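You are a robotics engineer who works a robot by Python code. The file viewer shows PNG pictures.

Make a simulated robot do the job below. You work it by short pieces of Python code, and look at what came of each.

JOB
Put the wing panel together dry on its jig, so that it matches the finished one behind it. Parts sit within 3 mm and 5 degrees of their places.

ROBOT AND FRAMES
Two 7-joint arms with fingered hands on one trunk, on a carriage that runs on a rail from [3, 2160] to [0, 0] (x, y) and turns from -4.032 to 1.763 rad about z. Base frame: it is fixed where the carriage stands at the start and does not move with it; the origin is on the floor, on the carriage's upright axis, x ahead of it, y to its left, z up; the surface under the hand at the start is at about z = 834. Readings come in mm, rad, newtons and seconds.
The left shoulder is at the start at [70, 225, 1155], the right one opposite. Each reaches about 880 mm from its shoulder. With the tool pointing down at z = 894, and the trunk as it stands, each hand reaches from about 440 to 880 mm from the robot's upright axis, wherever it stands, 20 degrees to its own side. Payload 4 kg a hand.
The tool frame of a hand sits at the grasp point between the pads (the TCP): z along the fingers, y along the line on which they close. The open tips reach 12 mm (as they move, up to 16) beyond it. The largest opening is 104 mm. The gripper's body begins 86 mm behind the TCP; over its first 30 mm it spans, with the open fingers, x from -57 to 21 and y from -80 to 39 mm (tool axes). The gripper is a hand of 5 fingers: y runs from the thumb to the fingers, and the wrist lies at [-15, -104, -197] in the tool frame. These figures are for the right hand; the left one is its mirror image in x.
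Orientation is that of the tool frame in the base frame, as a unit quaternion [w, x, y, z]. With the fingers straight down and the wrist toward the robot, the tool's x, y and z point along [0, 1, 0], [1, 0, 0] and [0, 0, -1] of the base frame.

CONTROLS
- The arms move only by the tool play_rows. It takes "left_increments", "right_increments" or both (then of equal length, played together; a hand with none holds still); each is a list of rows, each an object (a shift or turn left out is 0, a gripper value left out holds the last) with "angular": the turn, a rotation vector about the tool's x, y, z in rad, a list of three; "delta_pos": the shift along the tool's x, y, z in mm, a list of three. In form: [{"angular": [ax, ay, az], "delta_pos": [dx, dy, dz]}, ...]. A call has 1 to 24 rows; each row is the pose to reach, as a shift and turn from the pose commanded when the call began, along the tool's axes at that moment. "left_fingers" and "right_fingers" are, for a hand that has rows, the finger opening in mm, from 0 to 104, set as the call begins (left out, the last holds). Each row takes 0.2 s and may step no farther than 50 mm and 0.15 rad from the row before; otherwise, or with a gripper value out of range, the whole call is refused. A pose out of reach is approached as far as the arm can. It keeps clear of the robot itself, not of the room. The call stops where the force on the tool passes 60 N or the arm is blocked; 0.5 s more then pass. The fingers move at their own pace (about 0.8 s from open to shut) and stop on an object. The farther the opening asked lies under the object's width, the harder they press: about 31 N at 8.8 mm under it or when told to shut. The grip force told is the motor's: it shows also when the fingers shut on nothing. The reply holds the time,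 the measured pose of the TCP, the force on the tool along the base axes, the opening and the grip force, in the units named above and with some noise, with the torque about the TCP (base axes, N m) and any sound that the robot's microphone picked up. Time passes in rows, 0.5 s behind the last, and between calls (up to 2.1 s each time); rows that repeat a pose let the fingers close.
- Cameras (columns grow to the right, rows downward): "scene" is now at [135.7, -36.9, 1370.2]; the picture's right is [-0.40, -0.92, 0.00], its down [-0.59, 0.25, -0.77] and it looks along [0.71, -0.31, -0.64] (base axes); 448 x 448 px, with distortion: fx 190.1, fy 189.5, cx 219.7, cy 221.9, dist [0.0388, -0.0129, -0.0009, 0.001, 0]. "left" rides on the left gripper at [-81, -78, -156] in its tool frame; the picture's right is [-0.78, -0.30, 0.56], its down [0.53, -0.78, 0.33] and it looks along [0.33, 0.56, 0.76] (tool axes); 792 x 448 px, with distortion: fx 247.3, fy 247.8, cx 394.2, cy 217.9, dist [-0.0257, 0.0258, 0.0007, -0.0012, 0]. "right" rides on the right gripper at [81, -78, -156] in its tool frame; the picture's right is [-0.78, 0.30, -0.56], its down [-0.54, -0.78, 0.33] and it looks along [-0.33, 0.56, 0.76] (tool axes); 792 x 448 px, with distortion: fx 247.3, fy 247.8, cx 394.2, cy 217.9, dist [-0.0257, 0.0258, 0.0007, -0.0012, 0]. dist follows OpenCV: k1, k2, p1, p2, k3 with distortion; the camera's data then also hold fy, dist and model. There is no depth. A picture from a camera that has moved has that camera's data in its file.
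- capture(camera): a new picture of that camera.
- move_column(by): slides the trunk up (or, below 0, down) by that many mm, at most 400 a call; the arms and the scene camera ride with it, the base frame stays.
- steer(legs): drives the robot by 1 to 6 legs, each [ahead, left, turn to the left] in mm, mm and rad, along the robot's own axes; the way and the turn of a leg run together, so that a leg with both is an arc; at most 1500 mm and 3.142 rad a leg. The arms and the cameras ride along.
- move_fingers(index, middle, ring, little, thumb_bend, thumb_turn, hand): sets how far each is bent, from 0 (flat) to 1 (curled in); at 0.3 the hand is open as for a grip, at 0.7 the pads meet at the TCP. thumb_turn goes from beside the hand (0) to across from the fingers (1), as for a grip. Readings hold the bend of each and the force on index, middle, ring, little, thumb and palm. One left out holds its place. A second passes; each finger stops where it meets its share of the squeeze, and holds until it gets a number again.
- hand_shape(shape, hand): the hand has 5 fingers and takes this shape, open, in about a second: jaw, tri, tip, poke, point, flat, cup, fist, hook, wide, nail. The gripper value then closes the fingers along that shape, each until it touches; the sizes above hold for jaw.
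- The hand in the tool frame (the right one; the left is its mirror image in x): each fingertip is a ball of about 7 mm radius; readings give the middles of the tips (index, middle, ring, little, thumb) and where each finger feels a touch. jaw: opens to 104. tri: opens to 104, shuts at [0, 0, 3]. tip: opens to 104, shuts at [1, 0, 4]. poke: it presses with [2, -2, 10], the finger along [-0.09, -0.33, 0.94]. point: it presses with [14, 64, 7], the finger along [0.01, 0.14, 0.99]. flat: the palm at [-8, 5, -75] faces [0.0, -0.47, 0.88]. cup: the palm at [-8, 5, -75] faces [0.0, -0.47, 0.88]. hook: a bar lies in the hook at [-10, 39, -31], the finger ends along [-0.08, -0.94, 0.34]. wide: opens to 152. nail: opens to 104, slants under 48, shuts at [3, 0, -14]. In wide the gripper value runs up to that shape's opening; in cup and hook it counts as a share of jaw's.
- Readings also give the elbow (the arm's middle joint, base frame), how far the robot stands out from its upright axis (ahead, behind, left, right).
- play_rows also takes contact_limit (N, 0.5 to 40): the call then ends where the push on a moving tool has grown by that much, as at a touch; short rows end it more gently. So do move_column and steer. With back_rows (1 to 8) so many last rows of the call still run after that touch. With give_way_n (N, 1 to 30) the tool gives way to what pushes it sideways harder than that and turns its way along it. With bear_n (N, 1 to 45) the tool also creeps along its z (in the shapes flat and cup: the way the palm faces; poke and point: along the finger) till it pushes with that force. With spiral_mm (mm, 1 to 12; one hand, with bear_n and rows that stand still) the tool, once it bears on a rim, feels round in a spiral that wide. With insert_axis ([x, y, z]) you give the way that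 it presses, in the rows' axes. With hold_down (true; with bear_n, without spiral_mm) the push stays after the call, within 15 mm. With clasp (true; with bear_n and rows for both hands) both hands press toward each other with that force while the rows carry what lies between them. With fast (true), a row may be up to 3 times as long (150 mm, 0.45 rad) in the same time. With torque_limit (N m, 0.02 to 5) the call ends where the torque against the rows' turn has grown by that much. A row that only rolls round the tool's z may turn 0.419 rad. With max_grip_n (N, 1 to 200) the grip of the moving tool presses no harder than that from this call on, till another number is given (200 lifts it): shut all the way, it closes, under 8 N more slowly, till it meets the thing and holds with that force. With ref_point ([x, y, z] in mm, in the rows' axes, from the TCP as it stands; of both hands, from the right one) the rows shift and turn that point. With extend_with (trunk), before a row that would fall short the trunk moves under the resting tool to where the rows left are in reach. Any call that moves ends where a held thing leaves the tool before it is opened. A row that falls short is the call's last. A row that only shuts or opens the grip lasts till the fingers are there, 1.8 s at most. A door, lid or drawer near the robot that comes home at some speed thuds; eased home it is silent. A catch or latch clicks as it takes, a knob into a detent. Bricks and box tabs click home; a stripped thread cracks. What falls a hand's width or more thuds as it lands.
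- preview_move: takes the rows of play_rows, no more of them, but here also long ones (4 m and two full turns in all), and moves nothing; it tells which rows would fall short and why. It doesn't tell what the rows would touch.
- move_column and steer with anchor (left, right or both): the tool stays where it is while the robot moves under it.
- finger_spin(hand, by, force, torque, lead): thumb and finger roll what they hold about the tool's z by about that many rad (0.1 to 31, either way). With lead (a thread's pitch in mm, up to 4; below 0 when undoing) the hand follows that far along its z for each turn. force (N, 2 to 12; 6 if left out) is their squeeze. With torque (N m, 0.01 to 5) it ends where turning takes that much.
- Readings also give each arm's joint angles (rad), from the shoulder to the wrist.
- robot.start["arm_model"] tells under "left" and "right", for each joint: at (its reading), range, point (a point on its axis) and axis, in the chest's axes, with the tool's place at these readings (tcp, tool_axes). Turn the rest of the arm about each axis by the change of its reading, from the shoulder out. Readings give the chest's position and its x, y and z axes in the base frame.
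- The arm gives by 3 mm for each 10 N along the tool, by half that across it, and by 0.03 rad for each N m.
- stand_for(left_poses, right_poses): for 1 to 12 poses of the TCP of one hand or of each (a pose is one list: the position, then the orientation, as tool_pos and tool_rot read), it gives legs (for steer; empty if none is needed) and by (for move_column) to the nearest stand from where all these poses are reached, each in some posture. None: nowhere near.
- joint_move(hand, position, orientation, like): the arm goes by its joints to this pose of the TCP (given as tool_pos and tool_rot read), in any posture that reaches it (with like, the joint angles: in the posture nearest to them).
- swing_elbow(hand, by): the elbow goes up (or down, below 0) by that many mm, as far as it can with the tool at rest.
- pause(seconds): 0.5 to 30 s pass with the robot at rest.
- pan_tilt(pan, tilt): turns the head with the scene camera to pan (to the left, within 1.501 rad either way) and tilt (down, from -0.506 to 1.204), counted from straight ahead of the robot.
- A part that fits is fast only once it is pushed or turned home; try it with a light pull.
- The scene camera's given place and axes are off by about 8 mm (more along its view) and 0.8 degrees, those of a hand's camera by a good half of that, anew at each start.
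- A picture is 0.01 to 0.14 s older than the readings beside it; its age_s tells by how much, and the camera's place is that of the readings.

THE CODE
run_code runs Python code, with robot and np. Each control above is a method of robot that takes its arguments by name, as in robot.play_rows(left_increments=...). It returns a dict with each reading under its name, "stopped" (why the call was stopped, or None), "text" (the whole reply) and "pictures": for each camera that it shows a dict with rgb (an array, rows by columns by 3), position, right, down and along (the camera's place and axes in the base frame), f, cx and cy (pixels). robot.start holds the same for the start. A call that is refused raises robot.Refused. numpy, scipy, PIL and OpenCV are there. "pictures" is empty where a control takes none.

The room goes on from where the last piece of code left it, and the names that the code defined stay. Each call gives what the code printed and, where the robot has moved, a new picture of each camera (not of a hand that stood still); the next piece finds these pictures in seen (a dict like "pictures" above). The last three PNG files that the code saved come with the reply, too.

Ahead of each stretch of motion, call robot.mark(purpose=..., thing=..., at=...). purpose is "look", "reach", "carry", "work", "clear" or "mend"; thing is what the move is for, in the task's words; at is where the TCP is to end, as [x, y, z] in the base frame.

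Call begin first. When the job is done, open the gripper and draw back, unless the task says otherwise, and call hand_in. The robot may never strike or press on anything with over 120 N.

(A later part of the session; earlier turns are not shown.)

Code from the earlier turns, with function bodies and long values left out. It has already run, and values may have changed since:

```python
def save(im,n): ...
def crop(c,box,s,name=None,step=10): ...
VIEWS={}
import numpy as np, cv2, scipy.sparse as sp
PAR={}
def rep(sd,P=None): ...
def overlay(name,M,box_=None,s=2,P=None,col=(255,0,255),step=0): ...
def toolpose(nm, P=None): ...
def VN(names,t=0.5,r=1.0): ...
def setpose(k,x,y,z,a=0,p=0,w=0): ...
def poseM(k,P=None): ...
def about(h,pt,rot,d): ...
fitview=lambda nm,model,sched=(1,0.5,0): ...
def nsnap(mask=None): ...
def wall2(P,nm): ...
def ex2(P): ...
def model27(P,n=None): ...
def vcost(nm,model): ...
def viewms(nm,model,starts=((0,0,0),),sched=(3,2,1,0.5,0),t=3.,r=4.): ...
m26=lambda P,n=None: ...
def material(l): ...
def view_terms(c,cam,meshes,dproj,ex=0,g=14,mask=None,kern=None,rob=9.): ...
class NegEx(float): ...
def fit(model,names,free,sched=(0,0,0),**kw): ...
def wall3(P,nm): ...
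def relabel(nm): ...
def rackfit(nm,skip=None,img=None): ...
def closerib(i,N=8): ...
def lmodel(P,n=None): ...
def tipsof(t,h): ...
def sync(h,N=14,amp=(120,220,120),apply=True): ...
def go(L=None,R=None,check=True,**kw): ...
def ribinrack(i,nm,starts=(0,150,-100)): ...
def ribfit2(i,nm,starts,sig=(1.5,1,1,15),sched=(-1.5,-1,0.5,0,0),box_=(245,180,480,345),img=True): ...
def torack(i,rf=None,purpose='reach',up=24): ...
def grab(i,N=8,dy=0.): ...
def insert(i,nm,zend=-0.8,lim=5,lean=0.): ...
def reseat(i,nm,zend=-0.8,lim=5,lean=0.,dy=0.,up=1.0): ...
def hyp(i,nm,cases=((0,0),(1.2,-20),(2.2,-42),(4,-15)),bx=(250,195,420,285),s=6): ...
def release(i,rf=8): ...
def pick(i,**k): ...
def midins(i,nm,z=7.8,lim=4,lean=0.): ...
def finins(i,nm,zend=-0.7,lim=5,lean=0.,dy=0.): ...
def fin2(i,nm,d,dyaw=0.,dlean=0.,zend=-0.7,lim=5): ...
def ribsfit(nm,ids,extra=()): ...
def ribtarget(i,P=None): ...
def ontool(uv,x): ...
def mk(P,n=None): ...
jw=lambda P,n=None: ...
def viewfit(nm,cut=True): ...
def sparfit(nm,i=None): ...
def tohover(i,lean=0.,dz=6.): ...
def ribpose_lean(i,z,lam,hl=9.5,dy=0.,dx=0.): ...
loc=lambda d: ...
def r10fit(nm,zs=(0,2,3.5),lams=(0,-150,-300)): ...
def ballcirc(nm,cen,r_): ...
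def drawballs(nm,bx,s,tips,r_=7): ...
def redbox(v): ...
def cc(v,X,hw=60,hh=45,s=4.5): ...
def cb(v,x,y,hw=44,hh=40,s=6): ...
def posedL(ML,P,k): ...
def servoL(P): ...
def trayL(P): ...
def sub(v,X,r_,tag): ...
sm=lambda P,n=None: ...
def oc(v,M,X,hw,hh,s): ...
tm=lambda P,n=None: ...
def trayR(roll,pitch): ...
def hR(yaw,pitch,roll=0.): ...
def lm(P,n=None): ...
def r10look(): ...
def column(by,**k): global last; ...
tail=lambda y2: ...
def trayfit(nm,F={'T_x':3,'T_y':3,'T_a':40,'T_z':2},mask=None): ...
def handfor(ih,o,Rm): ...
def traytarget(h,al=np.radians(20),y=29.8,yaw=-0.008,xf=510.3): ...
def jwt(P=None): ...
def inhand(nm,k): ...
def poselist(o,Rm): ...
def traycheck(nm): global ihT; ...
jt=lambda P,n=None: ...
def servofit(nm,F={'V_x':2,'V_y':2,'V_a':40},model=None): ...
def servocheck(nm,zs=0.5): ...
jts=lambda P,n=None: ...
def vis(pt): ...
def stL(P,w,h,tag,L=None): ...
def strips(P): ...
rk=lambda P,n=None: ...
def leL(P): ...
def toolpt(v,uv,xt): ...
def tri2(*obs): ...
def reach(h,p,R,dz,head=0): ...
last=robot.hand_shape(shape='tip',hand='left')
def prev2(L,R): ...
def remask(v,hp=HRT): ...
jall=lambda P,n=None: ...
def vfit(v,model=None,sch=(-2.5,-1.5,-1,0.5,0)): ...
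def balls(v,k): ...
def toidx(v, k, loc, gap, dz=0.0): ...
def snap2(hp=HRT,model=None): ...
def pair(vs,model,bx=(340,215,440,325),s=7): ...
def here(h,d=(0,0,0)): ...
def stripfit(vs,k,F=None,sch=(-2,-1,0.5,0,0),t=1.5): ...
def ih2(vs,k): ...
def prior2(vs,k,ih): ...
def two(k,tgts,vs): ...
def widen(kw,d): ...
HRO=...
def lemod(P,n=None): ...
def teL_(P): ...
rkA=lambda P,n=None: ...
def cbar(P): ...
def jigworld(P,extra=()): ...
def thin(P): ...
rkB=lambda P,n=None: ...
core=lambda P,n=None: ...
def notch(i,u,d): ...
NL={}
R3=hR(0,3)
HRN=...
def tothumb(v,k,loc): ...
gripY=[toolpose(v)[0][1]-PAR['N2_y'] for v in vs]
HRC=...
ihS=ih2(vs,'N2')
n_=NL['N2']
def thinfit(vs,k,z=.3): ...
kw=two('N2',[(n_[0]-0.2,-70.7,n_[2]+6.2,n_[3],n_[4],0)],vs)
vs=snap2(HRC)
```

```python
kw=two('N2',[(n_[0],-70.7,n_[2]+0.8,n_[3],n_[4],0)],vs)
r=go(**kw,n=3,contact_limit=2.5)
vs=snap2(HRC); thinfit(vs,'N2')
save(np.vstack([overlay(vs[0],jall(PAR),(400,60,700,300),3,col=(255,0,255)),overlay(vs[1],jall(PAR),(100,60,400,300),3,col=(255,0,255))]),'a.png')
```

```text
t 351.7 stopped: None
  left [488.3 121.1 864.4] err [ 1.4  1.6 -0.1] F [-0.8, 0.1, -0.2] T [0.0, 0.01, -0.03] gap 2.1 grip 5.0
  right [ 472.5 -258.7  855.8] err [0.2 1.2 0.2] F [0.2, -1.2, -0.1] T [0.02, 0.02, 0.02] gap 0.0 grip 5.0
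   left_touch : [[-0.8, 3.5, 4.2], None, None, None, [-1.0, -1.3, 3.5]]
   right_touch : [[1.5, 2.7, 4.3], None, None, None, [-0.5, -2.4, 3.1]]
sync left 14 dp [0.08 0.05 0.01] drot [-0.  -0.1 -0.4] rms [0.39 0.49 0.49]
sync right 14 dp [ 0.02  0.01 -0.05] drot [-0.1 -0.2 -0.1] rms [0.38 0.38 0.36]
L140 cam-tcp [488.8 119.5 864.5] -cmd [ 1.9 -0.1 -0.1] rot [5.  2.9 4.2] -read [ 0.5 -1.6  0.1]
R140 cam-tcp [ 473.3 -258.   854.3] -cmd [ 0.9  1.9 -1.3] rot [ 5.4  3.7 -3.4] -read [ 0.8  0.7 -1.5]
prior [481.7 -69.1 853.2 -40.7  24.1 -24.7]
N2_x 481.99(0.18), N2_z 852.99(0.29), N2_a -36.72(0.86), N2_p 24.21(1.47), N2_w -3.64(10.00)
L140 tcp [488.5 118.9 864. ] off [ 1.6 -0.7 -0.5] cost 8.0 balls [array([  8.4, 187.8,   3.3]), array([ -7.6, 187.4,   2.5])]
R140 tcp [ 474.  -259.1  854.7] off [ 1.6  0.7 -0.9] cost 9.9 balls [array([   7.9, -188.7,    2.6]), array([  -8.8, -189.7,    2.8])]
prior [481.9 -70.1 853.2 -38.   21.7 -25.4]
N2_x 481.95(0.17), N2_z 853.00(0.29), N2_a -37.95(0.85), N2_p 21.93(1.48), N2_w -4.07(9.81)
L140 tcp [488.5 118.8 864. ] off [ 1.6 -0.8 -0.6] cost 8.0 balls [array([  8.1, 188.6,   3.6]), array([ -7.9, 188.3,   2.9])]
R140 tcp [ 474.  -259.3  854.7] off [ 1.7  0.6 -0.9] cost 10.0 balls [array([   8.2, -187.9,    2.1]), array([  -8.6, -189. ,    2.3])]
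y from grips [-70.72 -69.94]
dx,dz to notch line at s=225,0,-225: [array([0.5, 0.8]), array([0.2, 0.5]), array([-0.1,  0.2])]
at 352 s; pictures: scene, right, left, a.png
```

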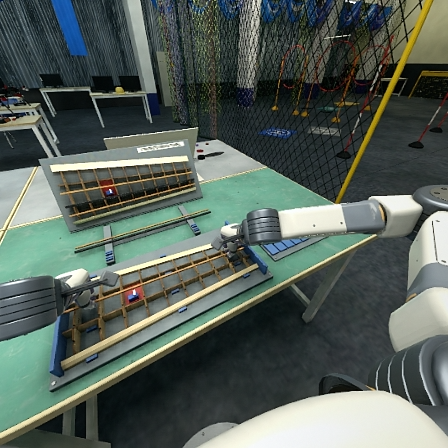

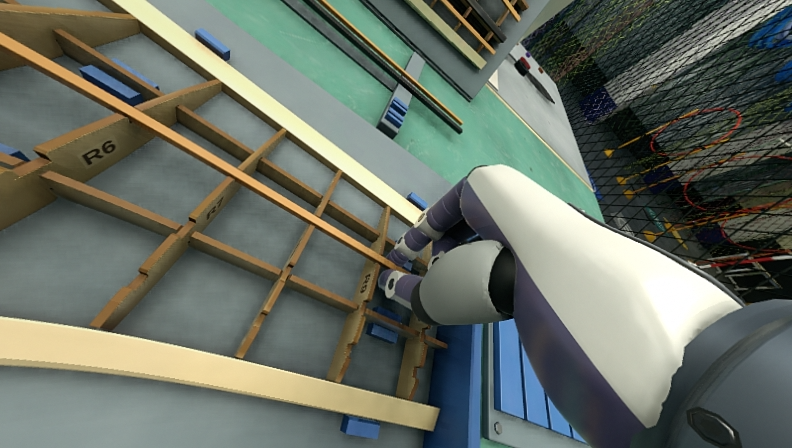

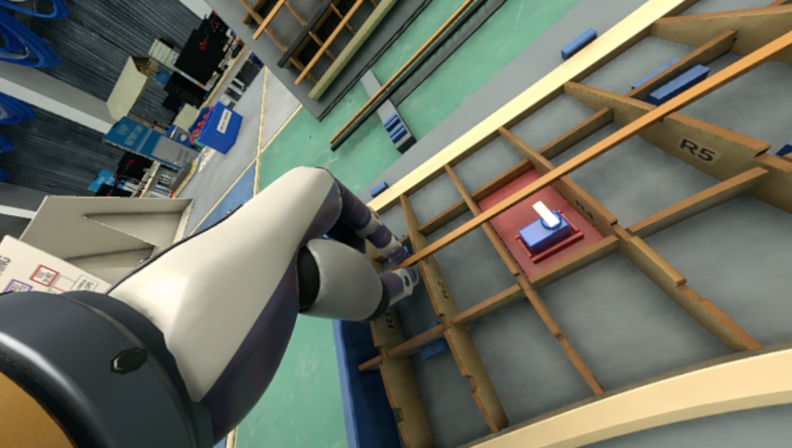

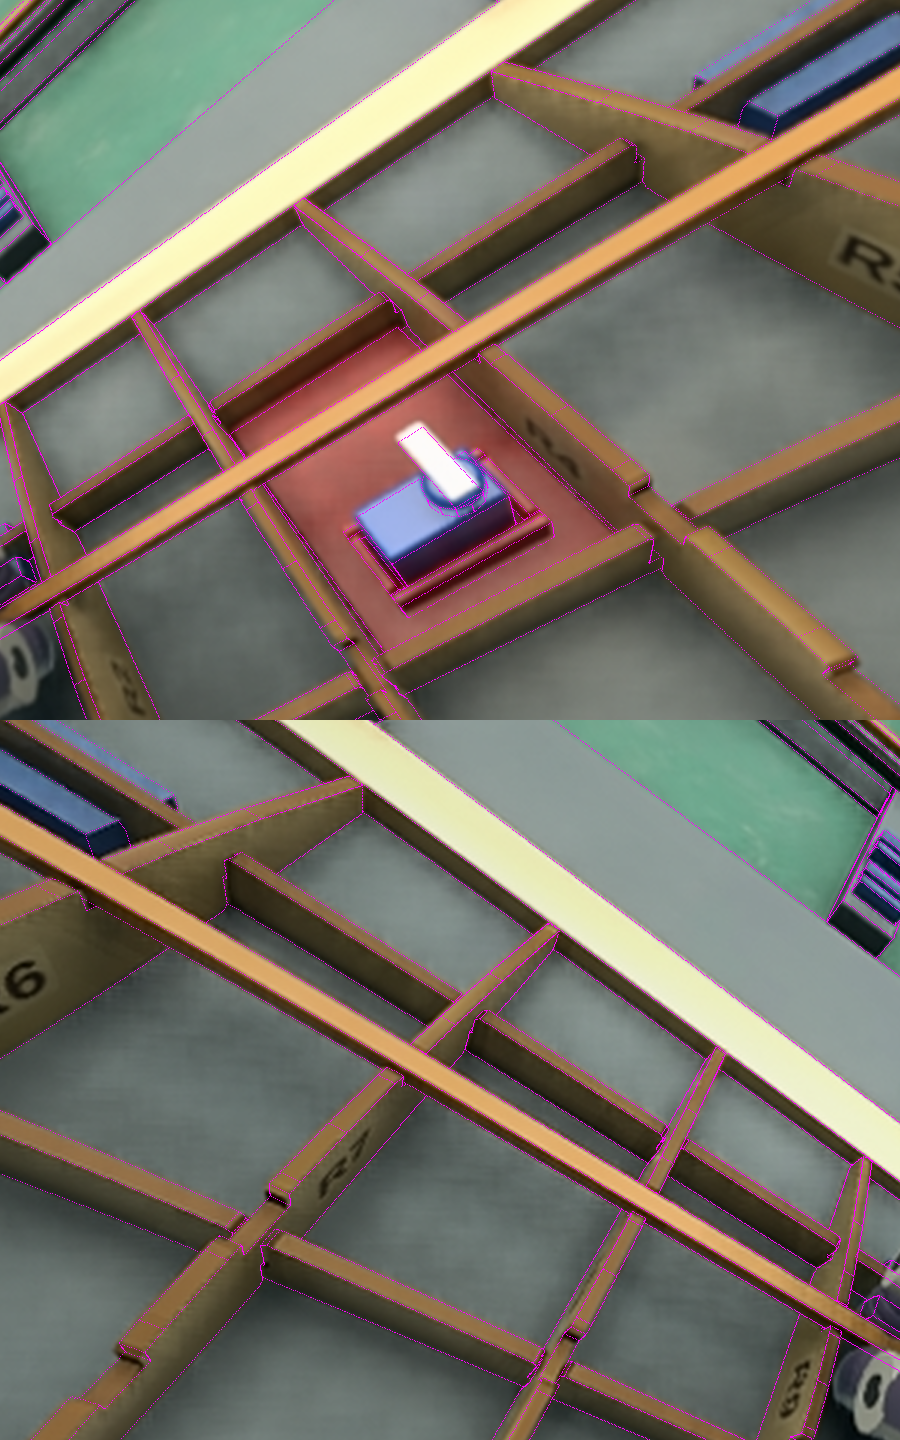

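```python
robot.mark(purpose='clear',thing='rear stringer',at=[480,-261,885])
r=go(L=[here('left')],R=[here('right')],lf=11,rf=11,n=2)
print(last['left_fingertips'][0],last['left_fingertips'][4],last['right_fingertips'][0],last['right_fingertips'][4],last['left_grip_force'],last['right_grip_force'])
assert last['left_grip_force']<1 and last['right_grip_force']<1
r=go(L=[here('left',(0,0,15)),here('left',(6,-3,30))],R=[here('right',(0,0,15)),here('right',(6,3,34))],step=15,rad=8)
vs=snap2(HRN); setpose('N2',*n_)
stripfit(vs,'N2',{'N2_x':1,'N2_z':1.5,'N2_a':3,'N2_p':4,'N2_w':60},sch=(0.5,0,0,0)); print(np.round(n_,1))
def ribsall(vs,ids=range(1,11)):
    F={}
    for j in ids: F.update({'B%d_x'%j:.5,'B%d_y'%j:.7,'B%d_a'%j:8,'B%d_p'%j:60})
    sd=fit(jall,vs,F,sched=(0.5,0,0),neff=400,verbose=False,g=20)
    for j in ids: print(j,[round(float(PAR['B%d_%s'%(j,a)]),1) for a in 'xyap'],'sd p',round(float(sd['B%d_p'%j])))
ribsall(vs)
save(np.vstack([overlay(vs[0],jall(PAR),(300,60,700,380),3,col=(255,0,255)),overlay(vs[1],jall(PAR),(100,60,500,380),3,col=(255,0,255))]),'a.png')
```

```text
t 353.2 stopped: None
  left [487.9 120.6 864.3] err [ 0.9  1.  -0.2] F [-0.18, 0.21, 0.0] T [0.02, -0.01, -0.01] gap 10.2 grip 0.1
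  right [ 472.5 -258.6  856. ] err [0.2 1.3 0.4] F [0.16, -0.28, -0.08] T [-0.01, 0.02, -0.01] gap 10.8 grip 0.0
sync left 14 dp [ 0.2   0.07 -0.03] drot [ 1.2  0.5 -0.6] rms [0.31 0.39 0.44]
sync right 14 dp [ 0.29 -0.02 -0.07] drot [ 0.3 -1.4 -0.3] rms [0.43 0.47 0.45]
[-0.9, 12.4, 4.1] [-1.3, -13.0, 2.8] [0.8, 12.7, 3.7] [0.7, -13.8, 3.0] 0.1 0.0
t 354.4 stopped: None
  left [492.2 117.5 895.4] err [-1.   0.8  0.9] F [0.1, 0.4, 0.7] T [-0.04, -0.01, -0.02] gap 10.2 grip 0.0
  right [ 479.1 -256.5  889.8] err [0.5 0.4 0.3] F [-0.8, -0.8, -0.6] T [0.0, -0.02, -0.01] gap 10.7 grip 0.0
sync left 14 dp [-0.03  0.02  0.1 ] drot [0.6 0.7 0.2] rms [0.34 0.55 0.38]
sync right 14 dp [ 0.   -0.08 -0.05] drot [-0.2  0.9  0.4] rms [0.4  0.44 0.33]
L141 cam-tcp [493.3 116.5 895.3] -cmd [ 0.2 -0.1  0.7] rot [0.7 1.3 5.5] -read [ 1.1 -1.  -0.1]
R141 cam-tcp [ 479.8 -256.5  889. ] -cmd [ 1.2  0.4 -0.5] rot [ 4.8  4.8 -4.4] -read [ 0.7 -0.  -0.8]
N2_x 482.69(0.42), N2_z 850.25(1.01), N2_a -37.38(1.48), N2_p 21.51(3.47), N2_w -146.81(18.79)
L141 tcp [492.6 115.7 894.5] off [-0.6 -1.  -0.1] cost 7.9 balls [array([ 20.8, 186.7,  34.2]), array([ -4.4, 186.2,  37.6])]
R141 tcp [ 480.3 -256.6  889.5] off [ 1.7  0.4 -0. ] cost 10.7 balls [array([  23.2, -184.2,   37.3]), array([  -3.2, -184.2,   40.3])]
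[481.7 -70.7 852.5 -36.5  20.6   0. ]
1 [441.6, 154.5, -6.4, -2.1] sd p 26
2 [441.6, 104.2, -6.3, -6.3] sd p 22
3 [441.3, 54.7, -0.2, 6.7] sd p 16
4 [441.5, 4.7, -6.3, 5.1] sd p 13
5 [441.1, -45.4, -8.2, -6.6] sd p 9
6 [440.9, -95.4, -5.6, -10.1] sd p 10
7 [440.9, -145.1, -8.0, -3.4] sd p 14
8 [440.8, -194.9, -10.1, 1.1] sd p 16
9 [440.9, -245.2, -3.8, 5.1] sd p 26
10 [440.8, -294.5, -2.9, 7.8] sd p 36
at 354 s; pictures: scene, right, left, a.png
```

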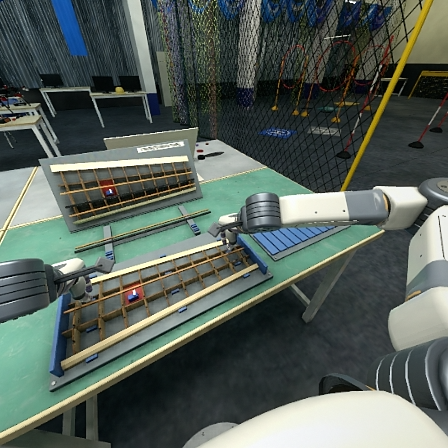

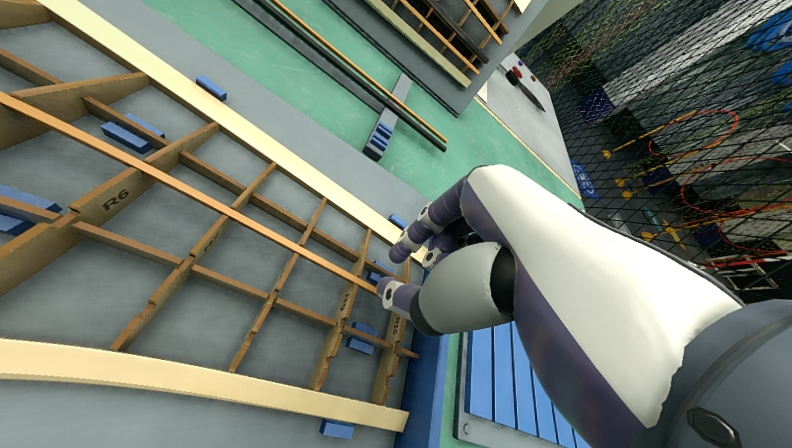

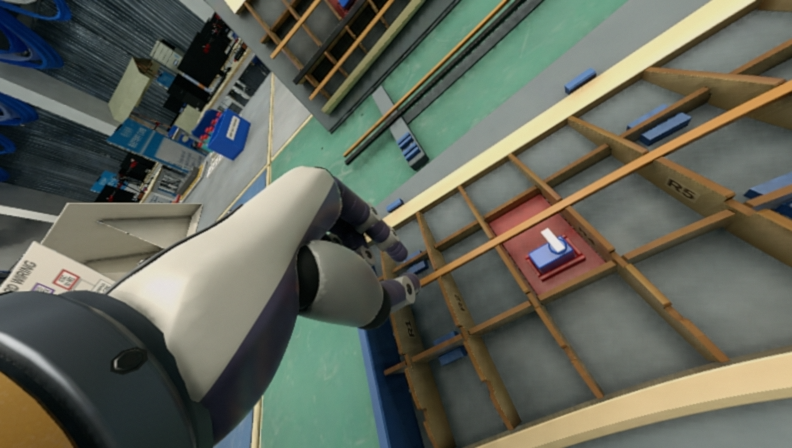

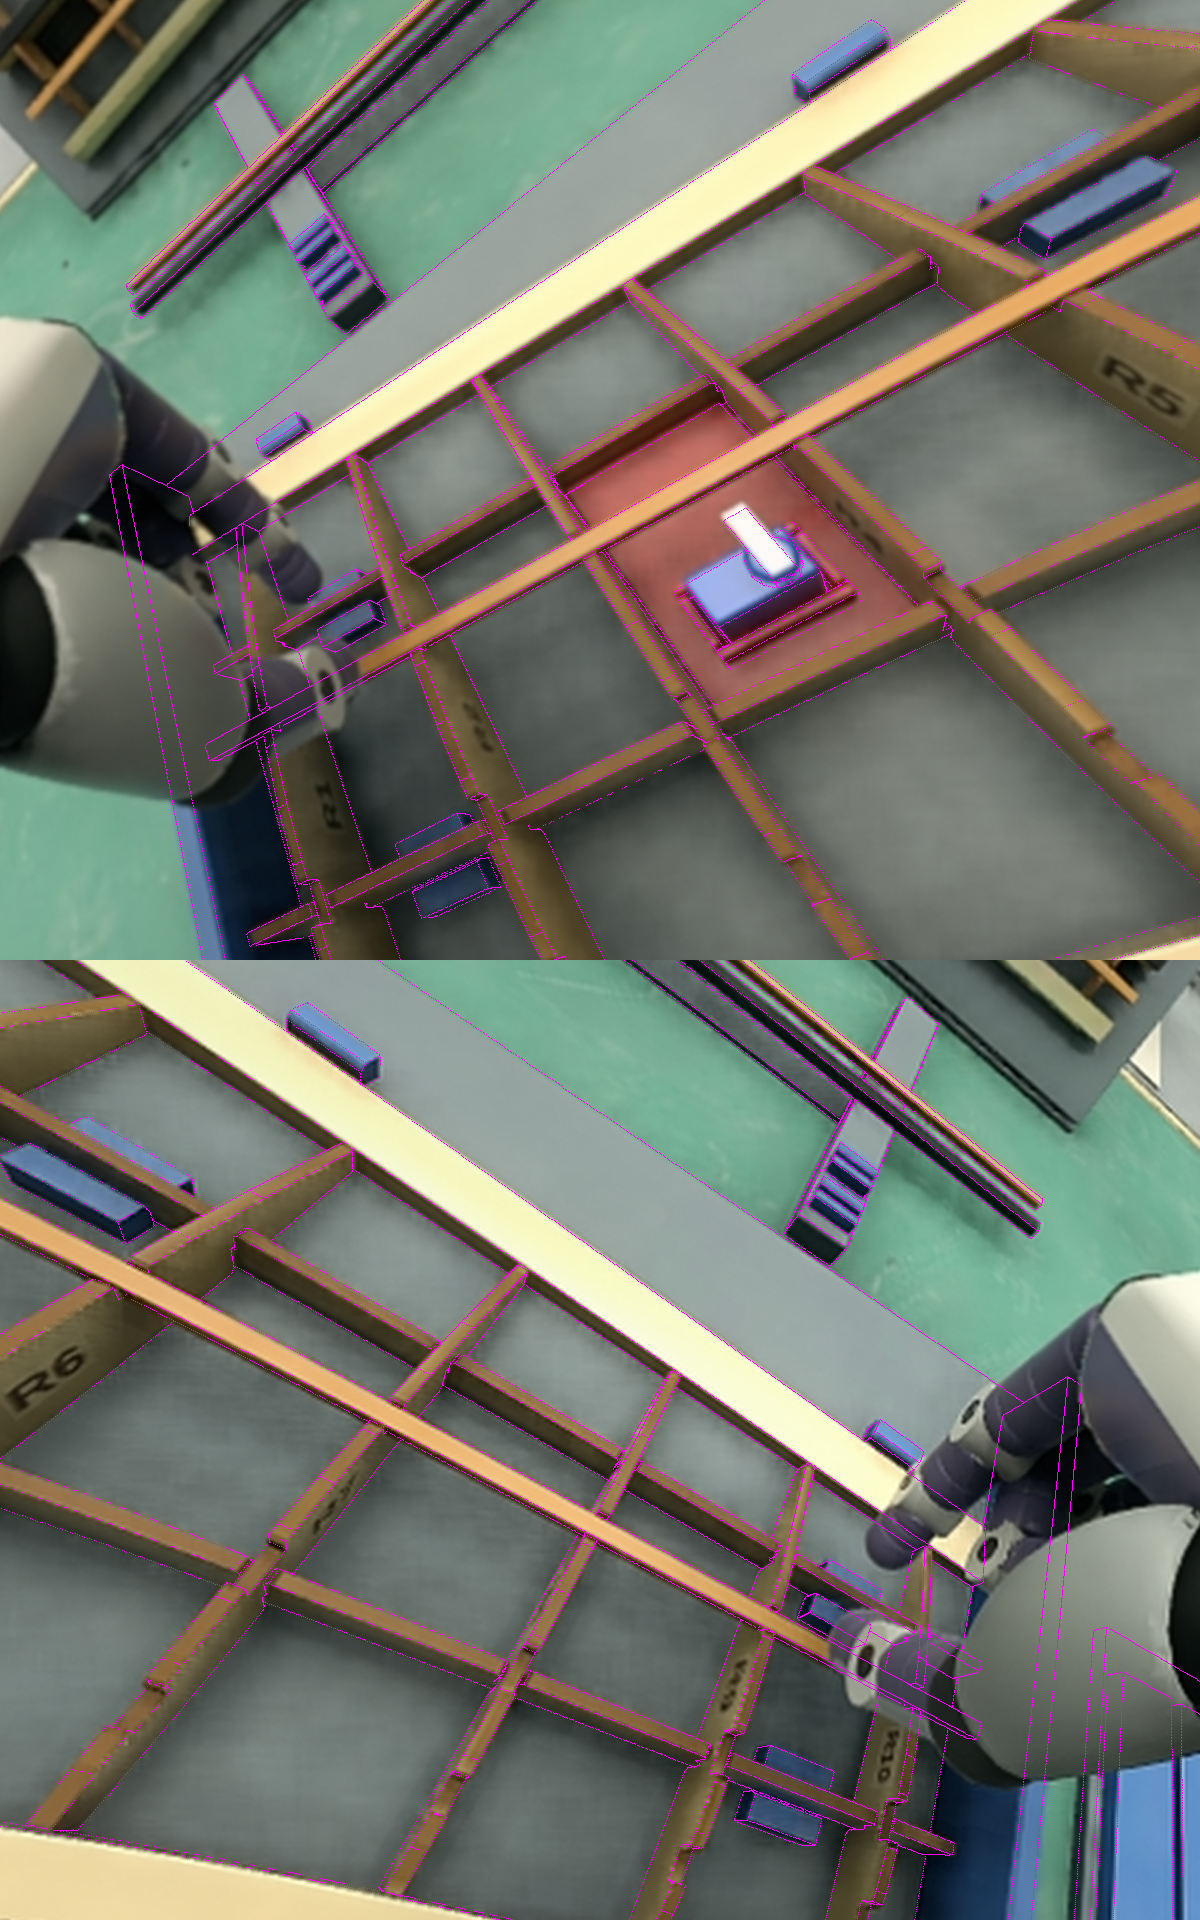

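```python
A=[PAR['N2_'+a] for a in 'xyzapw']; print([round(vcost(v,jall),2) for v in vs])
im1=overlay(vs[1],jall(PAR),(125,145,265,235),5,col=(255,0,255))
setpose('N2',*n_); sd=fit(jall,vs,{'N2_x':1,'N2_a':3},sched=(0.5,0,0),neff=200,verbose=False,g=20); rep(sd); print([round(vcost(v,jall),2) for v in vs])
im2=overlay(vs[1],jall(PAR),(125,145,265,235),5,col=(255,0,255))
save(np.vstack([np.hstack([im1,im2]),np.hstack([crop(VIEWS[vs[1]],(125,145,265,235),5),crop(VIEWS[vs[0]],(545,130,685,220),5)])]),'a.png')
```

```text
[7.63, 10.54]
N2_x 481.02(0.02), N2_a -38.15(0.23)
[7.61, 10.22]
at 354 s; pictures: a.png
```

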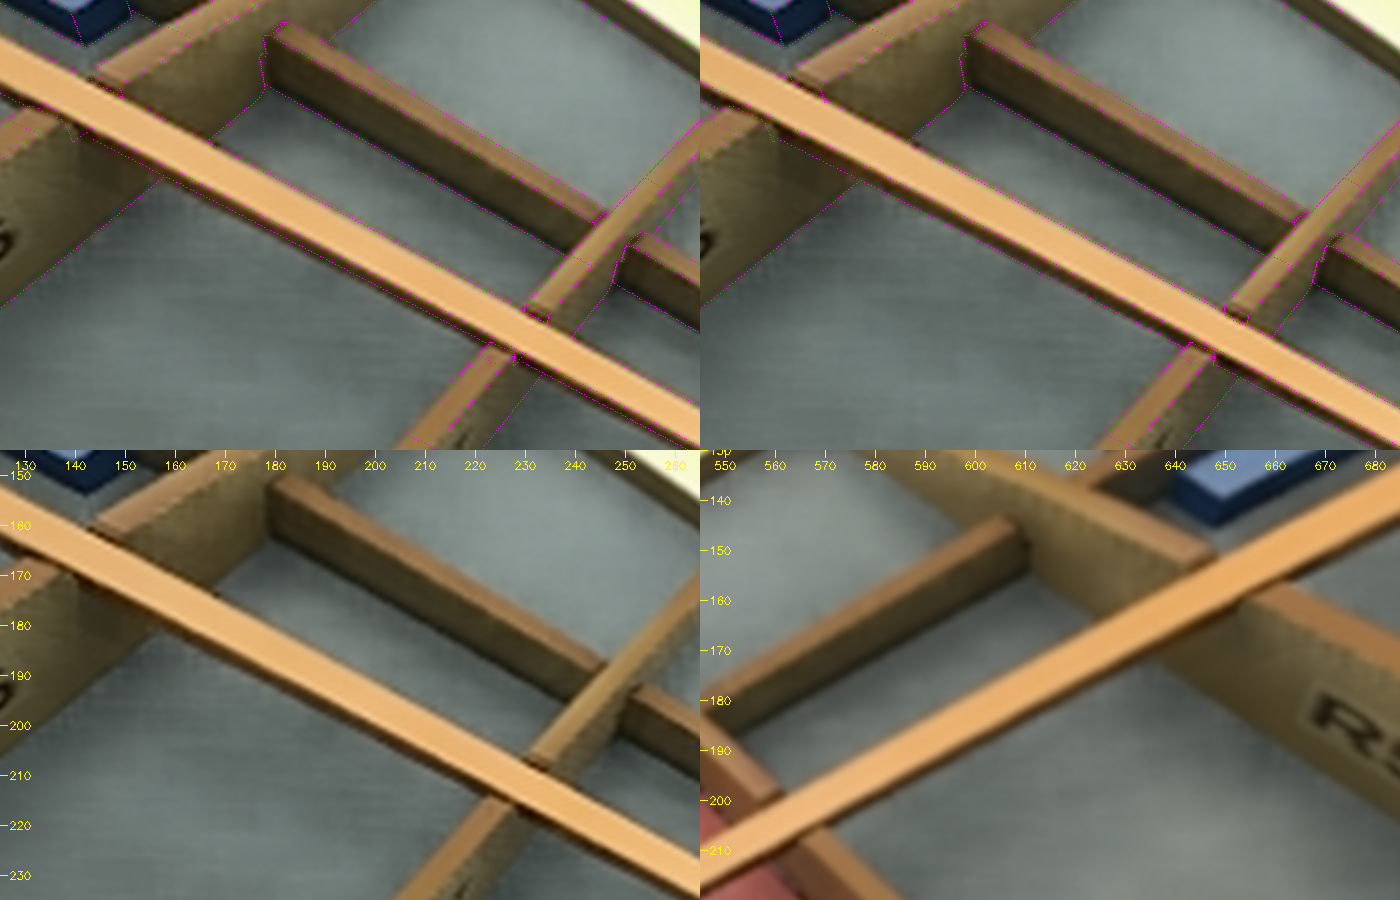

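```python
robot.mark(purpose='reach',thing='front stringer',at=[757,-181,838])
r=column(95)
n_=NL['N1']
prev2([((760,39,862),R3),((758,39,836),R3),((740,39,885),R3),((411,39,885),R3),((411,39,858),R3)],[((760,-181,862),R3),((758,-181,836),R3),((740,-181,885),R3),((416,-181,885),R3),((416,-181,852),R3)])
r=go(L=[((740,45,900),R3),((761.5,40,860),R3)],R=[((738,-187,900),R3),((760,-181,860),R3)],lf=24,rf=24,step=42,rad=30)
vs=snap2(HRO); stripfit(vs,'N1',{'N1_x':.5,'N1_y':.5,'N1_a':2,'C_x':.5,'C_a':2,'C_y':.5})
print(last['left_fingertips'][0],last['left_fingertips'][4],last['right_fingertips'][0],last['right_fingertips'][4])
pair(vs,jall,(300,200,530,420),3)
```

```text
None [0.5, 0.2, 1184.2] [-679.0, 261.0]
sync left 14 dp [-1.38  0.4   0.48] drot [ 1.5 -1.6  0.3] rms [0.36 0.54 0.38]
sync right 14 dp [0.56 0.13 0.4 ] drot [ 0.1 -0.4  0.8] rms [0.39 0.41 0.33]
t 356.3 stopped: None
  left [491.3 117.8 989. ] err [-0.5  0.7 -1.1] F [-0.9, 0.6, 0.3] T [-0.01, 0.0, 0.0] gap 10.2 grip 0.1
  right [ 479.4 -256.3  984.1] err [ 0.2  0.6 -0.8] F [0.3, 0.8, 0.8] T [-0.01, 0.0, 0.03] gap 10.7 grip 0.0
every row is in reach
t 358.9 stopped: None
  left [761.6  38.8 858.8] err [ 0.1 -1.2 -1.2] F [-0.2, 0.5, 0.2] T [0.01, 0.0, 0.03] gap 22.6 grip 0.0
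  right [ 760.  -181.4  859.1] err [ 0.  -0.4 -0.9] F [-0.6, -0.3, 0.3] T [0.0, 0.01, 0.02] gap 21.4 grip 0.1
sync left 14 dp [-0.49 -0.73  0.35] drot [-3.4  1.7 -0.4] rms [0.57 0.47 0.38]
sync right 14 dp [-0.19  0.09 -0.12] drot [ 1.1  0.7 -0.8] rms [0.48 0.35 0.35]
L142 cam-tcp [762.2  38.4 859.4] -cmd [ 1.2 -0.9 -1. ] rot [ 3.8 -4.9  3. ] -read [ 0.6 -0.4  0.6]
R142 cam-tcp [ 761.3 -182.1  857.7] -cmd [ 1.5 -1.2 -2.2] rot [0.2 0.4 3.2] -read [ 1.3 -0.7 -1.4]
N1_x 751.71(0.07), N1_y -70.57(0.44), N1_a -5.45(0.41), C_x 730.63(0.06), C_a -10.01(0.57), C_y -70.60(0.39)
L142 tcp [763.2  37.8 860.8] off [ 2.2 -1.5  0.4] cost 6.4 balls [array([ 30.2, 108.8,  24.8]), array([ -7.7, 108.6,  24.1])]
R142 tcp [ 761.1 -181.4  859.6] off [ 1.3 -0.5 -0.3] cost 7.6 balls [array([  29. , -110.4,   23.8]), array([  -8.1, -111.3,   23.5])]
[0.2, 19.1, 4.5] [0.3, -18.8, 3.1] [0.3, 18.8, 4.3] [-0.3, -18.3, 2.7]
at 359 s; pictures: scene, right, left, a.png
```

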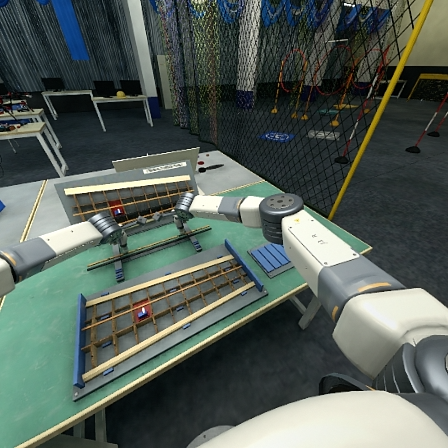

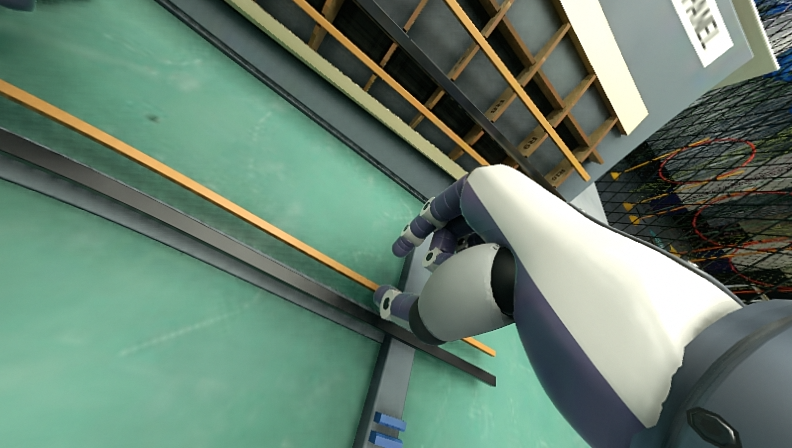

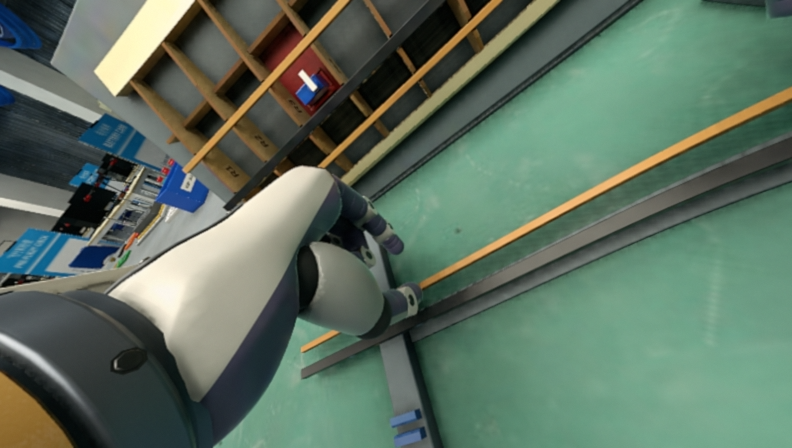

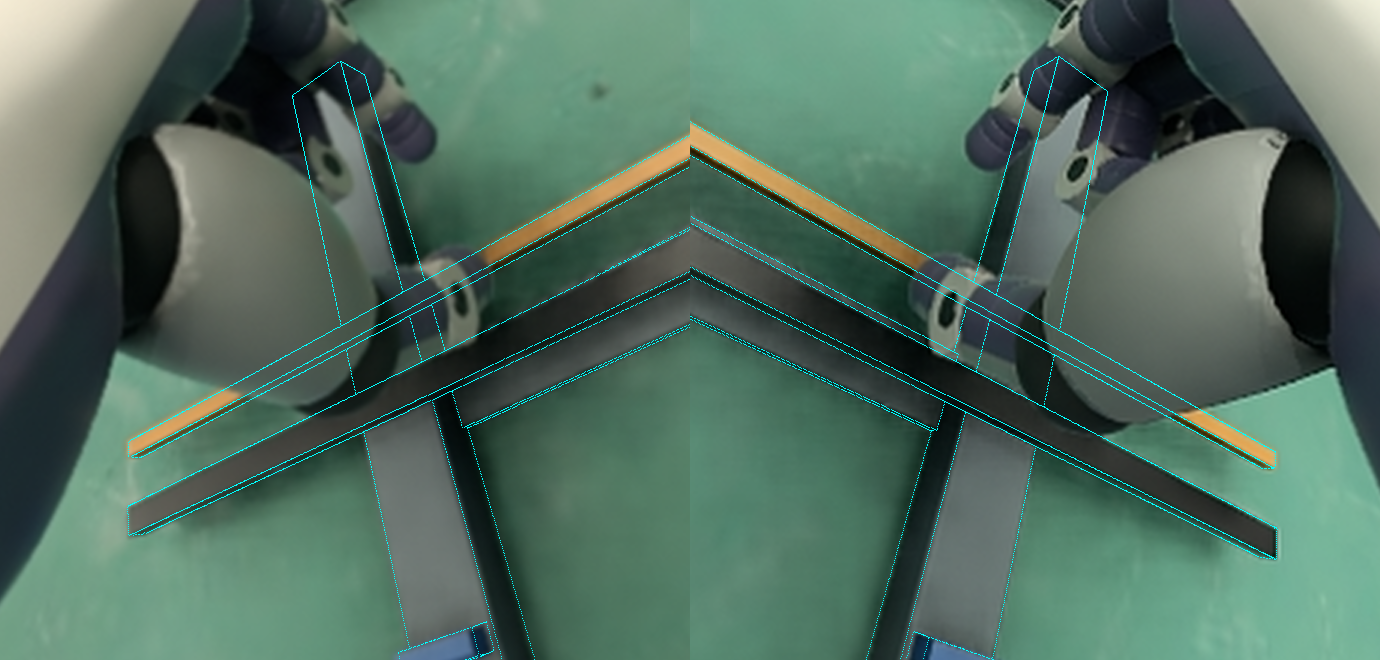

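```python
tL=tothumb(vs[0],'N1',(-8.7,110,9.5)); tR_=tothumb(vs[1],'N1',(-9.2,-110,9.5)); print(tL[0].round(1),tR_[0].round(1))
r=go(L=[tL],R=[tR_],step=6,contact_limit=2)
r=go(L=[here('left')],R=[here('right')],lf=10,rf=10,n=1)
vs=snap2(HRN); PAR['N1_x']+=6
stripfit(vs,'N1',{'N1_x':3,'N1_y':.3,'N1_a':10,'C_x':.5,'C_a':2},sch=(-3,-2,-1,0.5,0,0))
print([balls(v,'C') for v in vs])
pair(vs,jall,(330,220,530,380),3.5)
```

```text
[760.1  40.7 845.7] [ 758.7 -179.6  845.9]
t 360.0 stopped: None
  left [759.1  40.8 844.2] err [-1.   0.1 -1.5] F [-0.2, -0.5, -0.1] T [0.0, 0.0, -0.02] gap 22.6 grip 0.1
  right [ 758.  -178.5  846.9] err [-0.7  1.1  1. ] F [-0.2, 0.1, -0.1] T [0.01, -0.03, 0.02] gap 21.4 grip 0.1
sync left 14 dp [ 0.1   0.14 -0.05] drot [ 0.1 -0.6  0.2] rms [0.59 0.45 0.4 ]
sync right 14 dp [-0.08 -0.1   0.02] drot [-0.6  0.2  0.1] rms [0.47 0.34 0.36]
t 361.1 stopped: None
  left [759.2  41.1 844.7] err [-1.   0.3 -1. ] F [0.15, 0.07, 0.21] T [0.01, -0.01, -0.03] gap 8.8 grip 0.1
  right [ 758.1 -178.6  847.3] err [-0.6  1.1  1.4] F [0.07, 0.06, 0.12] T [-0.02, -0.02, 0.02] gap 9.8 grip 0.1
sync left 14 dp [ 0.53  0.03 -0.14] drot [-0.  -2.5  0.4] rms [0.46 0.49 0.49]
sync right 14 dp [-0.09 -0.03 -0.14] drot [-0.2  0.3  0.2] rms [0.39 0.31 0.36]
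L143 cam-tcp [761.6  41.3 845.1] -cmd [ 0.9  0.5 -0.4] rot [ 3.4 -0.2  2.1] -read [2.4 0.2 0.4]
R143 cam-tcp [ 761.  -178.7  846.5] -cmd [2.4 1.1 0.7] rot [ 1.2 -1.1  1.8] -read [ 2.9 -0.1 -0.8]
N1_x 759.45(0.10), N1_y -70.57(0.29), N1_a -18.62(0.46), C_x 730.26(0.07), C_a -13.33(0.57)
L143 tcp [761.6  39.7 846.6] off [ 0.9 -1.2  1.1] cost 7.9 balls [array([ 11.9, 109.8,  11.2]), array([-12. , 110.2,  10.6])]
R143 tcp [ 759.6 -178.4  846.7] off [1.1 1.3 0.9] cost 8.2 balls [array([  14.8, -106.3,   11.1]), array([ -10.2, -108.2,   10.7])]
[[array([ 41.7, 110.2,  11.2]), array([ 17.7, 110.7,  10.6])], [array([  43.5, -105.9,   11.1]), array([  18.4, -107.7,   10.7])]]
at 361 s; pictures: scene, right, left, a.png
```

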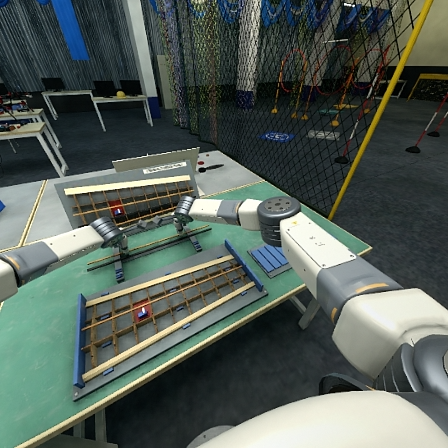

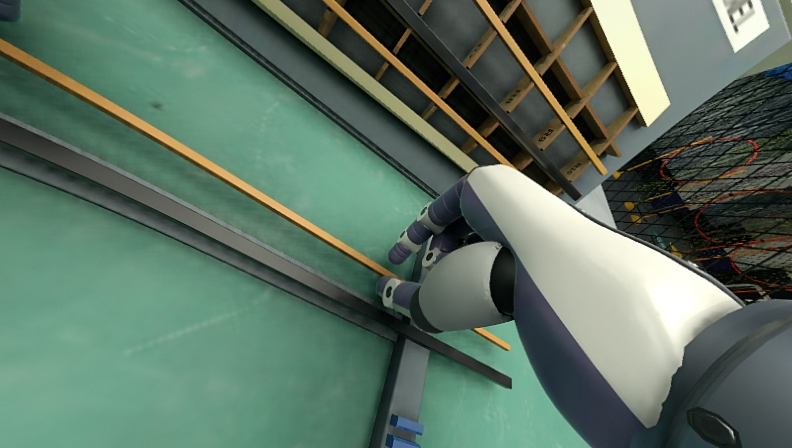

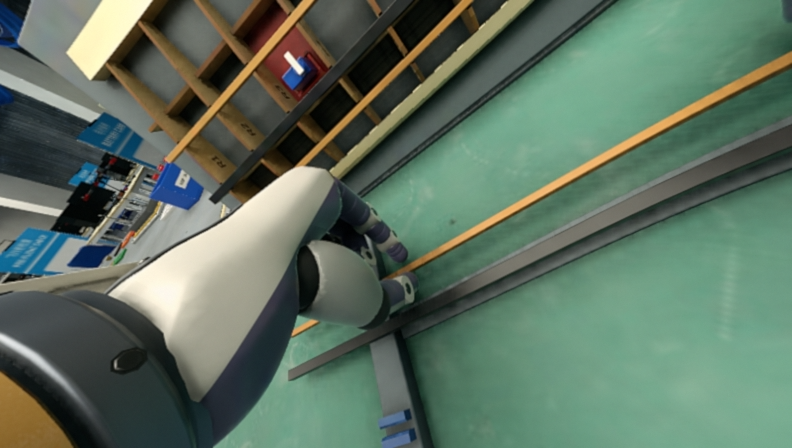

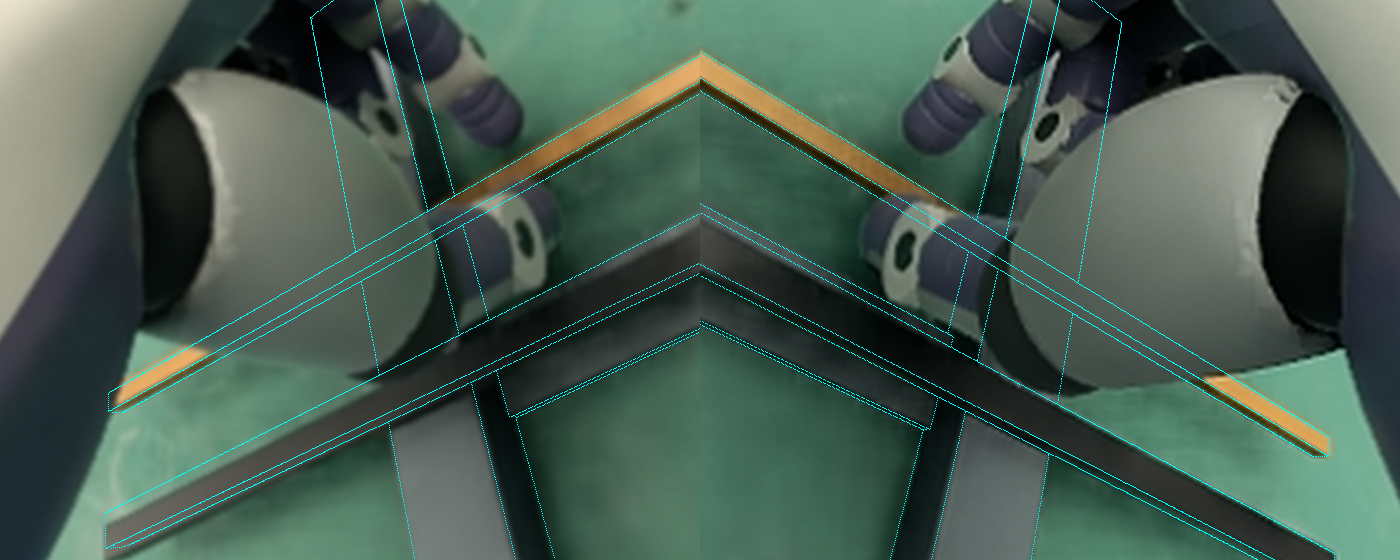

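```python
for v in vs:
    for k_ in VN([v]): PAR[k_]=0.
PAR['C_x']=729.3; PAR['C_a']=-10
stripfit(vs,'N1',{'N1_x':3,'N1_y':1.5,'N1_a':10,'C_x':2,'C_a':6,'C_y':.5},sch=(-1.5,-1,0.5,0,0,0))
print([balls(v,'C') for v in vs])
pair(vs,jall,(330,220,530,400),3.5)
```

```text
N1_x 759.25(0.09), N1_y -70.57(0.81), N1_a -18.55(0.45), C_x 728.85(0.05), C_a -7.75(0.49), C_y -70.49(0.35)
L143 tcp [761.7  40.1 846. ] off [ 1.  -0.8  0.4] cost 7.0 balls [array([ 12.2, 110.2,  10.6]), array([-11.7, 110.6,  10. ])]
R143 tcp [ 759.6 -178.8  846.3] off [1.1 1.  0.5] cost 6.9 balls [array([  15. , -106.6,   10.8]), array([ -10. , -108.5,   10.3])]
[[array([ 43.8, 110.3,  10.6]), array([ 19.9, 110.9,  10. ])], [array([  44.3, -106.6,   10.8]), array([  19.2, -108.3,   10.3])]]
at 361 s; pictures: a.png
```

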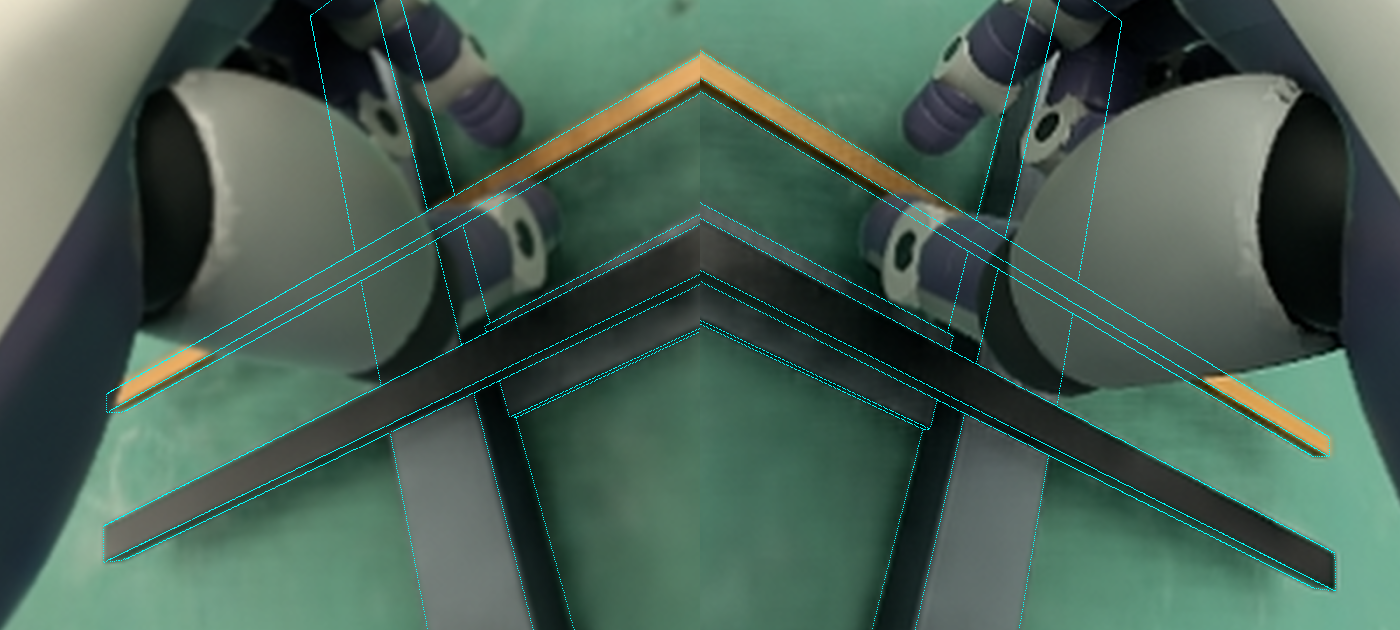

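```python
tL=tothumb(vs[0],'N1',(-11.8,110.3,2.7)); tR_=tothumb(vs[1],'N1',(-12.0,-110,2.7)); print(tL[0].round(1),tR_[0].round(1))
r=go(L=[tL],R=[tR_],n=3,contact_limit=2)
vs=snap2(HRN)
stripfit(vs,'N1',{'N1_x':1,'N1_y':.5,'N1_a':4,'C_x':1,'C_a':3},sch=(1,0.5,0,0))
```

```text
[760.6  40.5 838.2] [ 756.6 -181.2  838.1]
t 362.2 stopped: None
  left [761.2  40.8 837.8] err [ 0.6  0.3 -0.4] F [-1.1, 0.2, 0.3] T [0.0, 0.01, 0.03] gap 8.7 grip 0.1
  right [ 756.2 -178.9  838.3] err [-0.4  2.3  0.2] F [0.2, -0.5, 0.6] T [-0.01, 0.0, -0.01] gap 10.1 grip 0.1
sync left 14 dp [-0.14  0.   -0.05] drot [ 0.7  0.6 -0.8] rms [0.41 0.54 0.43]
sync right 14 dp [-0.18  0.16 -0.08] drot [ 0.4  1.4 -0. ] rms [0.38 0.36 0.34]
L144 cam-tcp [763.2  40.6 836.8] -cmd [ 2.7  0.1 -1.3] rot [ 0.8 -3.9  2.7] -read [ 2.  -0.2 -1. ]
R144 cam-tcp [ 759.2 -179.8  837.5] -cmd [ 2.8  1.3 -0.6] rot [ 0.2 -3.   1.8] -read [ 3.  -0.9 -0.8]
N1_x 760.24(0.10), N1_y -70.63(0.45), N1_a -20.40(0.49), C_x 729.22(0.06), C_a -7.58(0.56)
L144 tcp [762.7  38.8 841.2] off [ 2.2 -1.8  3. ] cost 6.7 balls [array([ 12. , 109. ,   5.8]), array([-11.9, 109.3,   5.2])]
R144 tcp [ 758.3 -180.3  838.8] off [1.9 0.7 0.8] cost 9.6 balls [array([  12.9, -108.1,    3.3]), array([ -12.2, -110.1,    2.9])]
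at 362 s; pictures: scene, right, left
```

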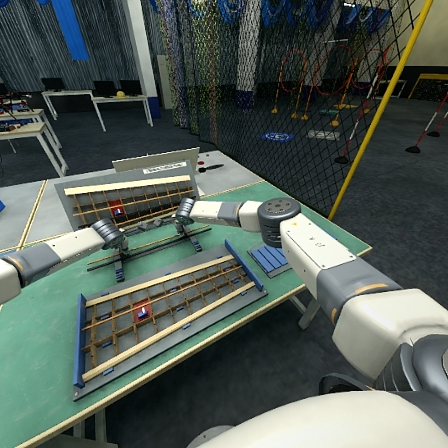

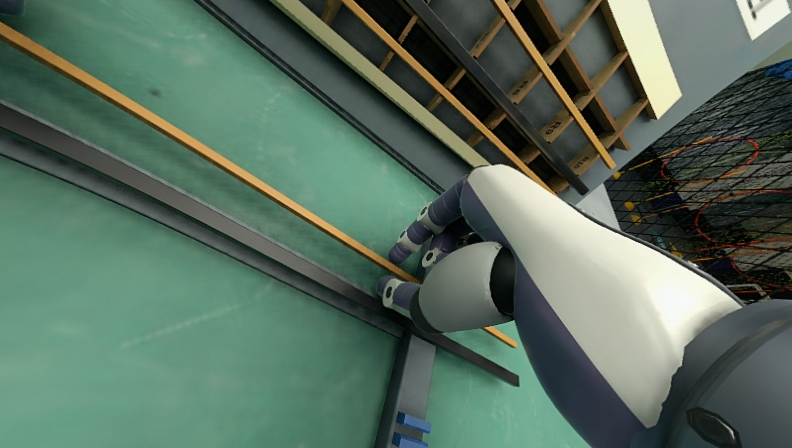

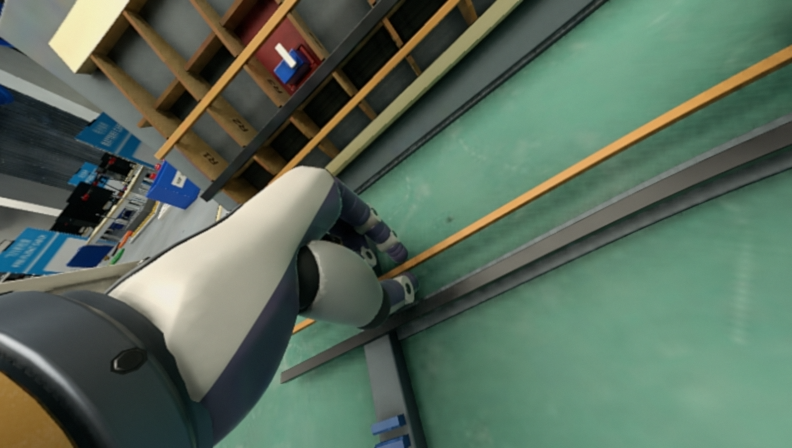

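```python
for v in vs:
    for k_ in VN([v]): PAR[k_]=0.
setpose('N1',759.25,-70.57,832.5,-18.55,0,0); PAR['C_x']=728.85
for v in vs: vfit(v); print(balls(v,'N1'))
stripfit(vs,'N1',{'N1_x':.5,'N1_y':.3,'N1_a':2},sch=(0.5,0,0,0))
pair(vs,jall,(330,220,530,448),3.5)
```

```text
L144 corr [-0.4 -0.5  2.3 -0.2  0.6 -0.4] cost 6.8 tcp [762.7  40.1 839.1] off [ 2.3 -0.4  0.9]
[array([ 13.2, 110.2,   3.8]), array([-10.7, 110.6,   3.1])]
R144 corr [-1.7 -0.5  1.  -0.8  0.1  1.1] cost 7.1 tcp [ 757.6 -180.3  838.5] off [1.2 0.8 0.5]
[array([  13.1, -108.1,    3. ]), array([ -12. , -110.1,    2.6])]
N1_x 759.34(0.07), N1_y -70.58(0.29), N1_a -18.90(0.37)
L144 tcp [763.   40.5 838.7] off [2.5 0.  0.5] cost 6.7 balls [array([ 13.4, 110.7,   3.4]), array([-10.6, 111.1,   2.7])]
R144 tcp [ 757.6 -180.2  838.8] off [1.1 0.8 0.7] cost 7.1 balls [array([  12.9, -108.1,    3.3]), array([ -12.1, -110. ,    2.9])]
at 362 s; pictures: a.png
```

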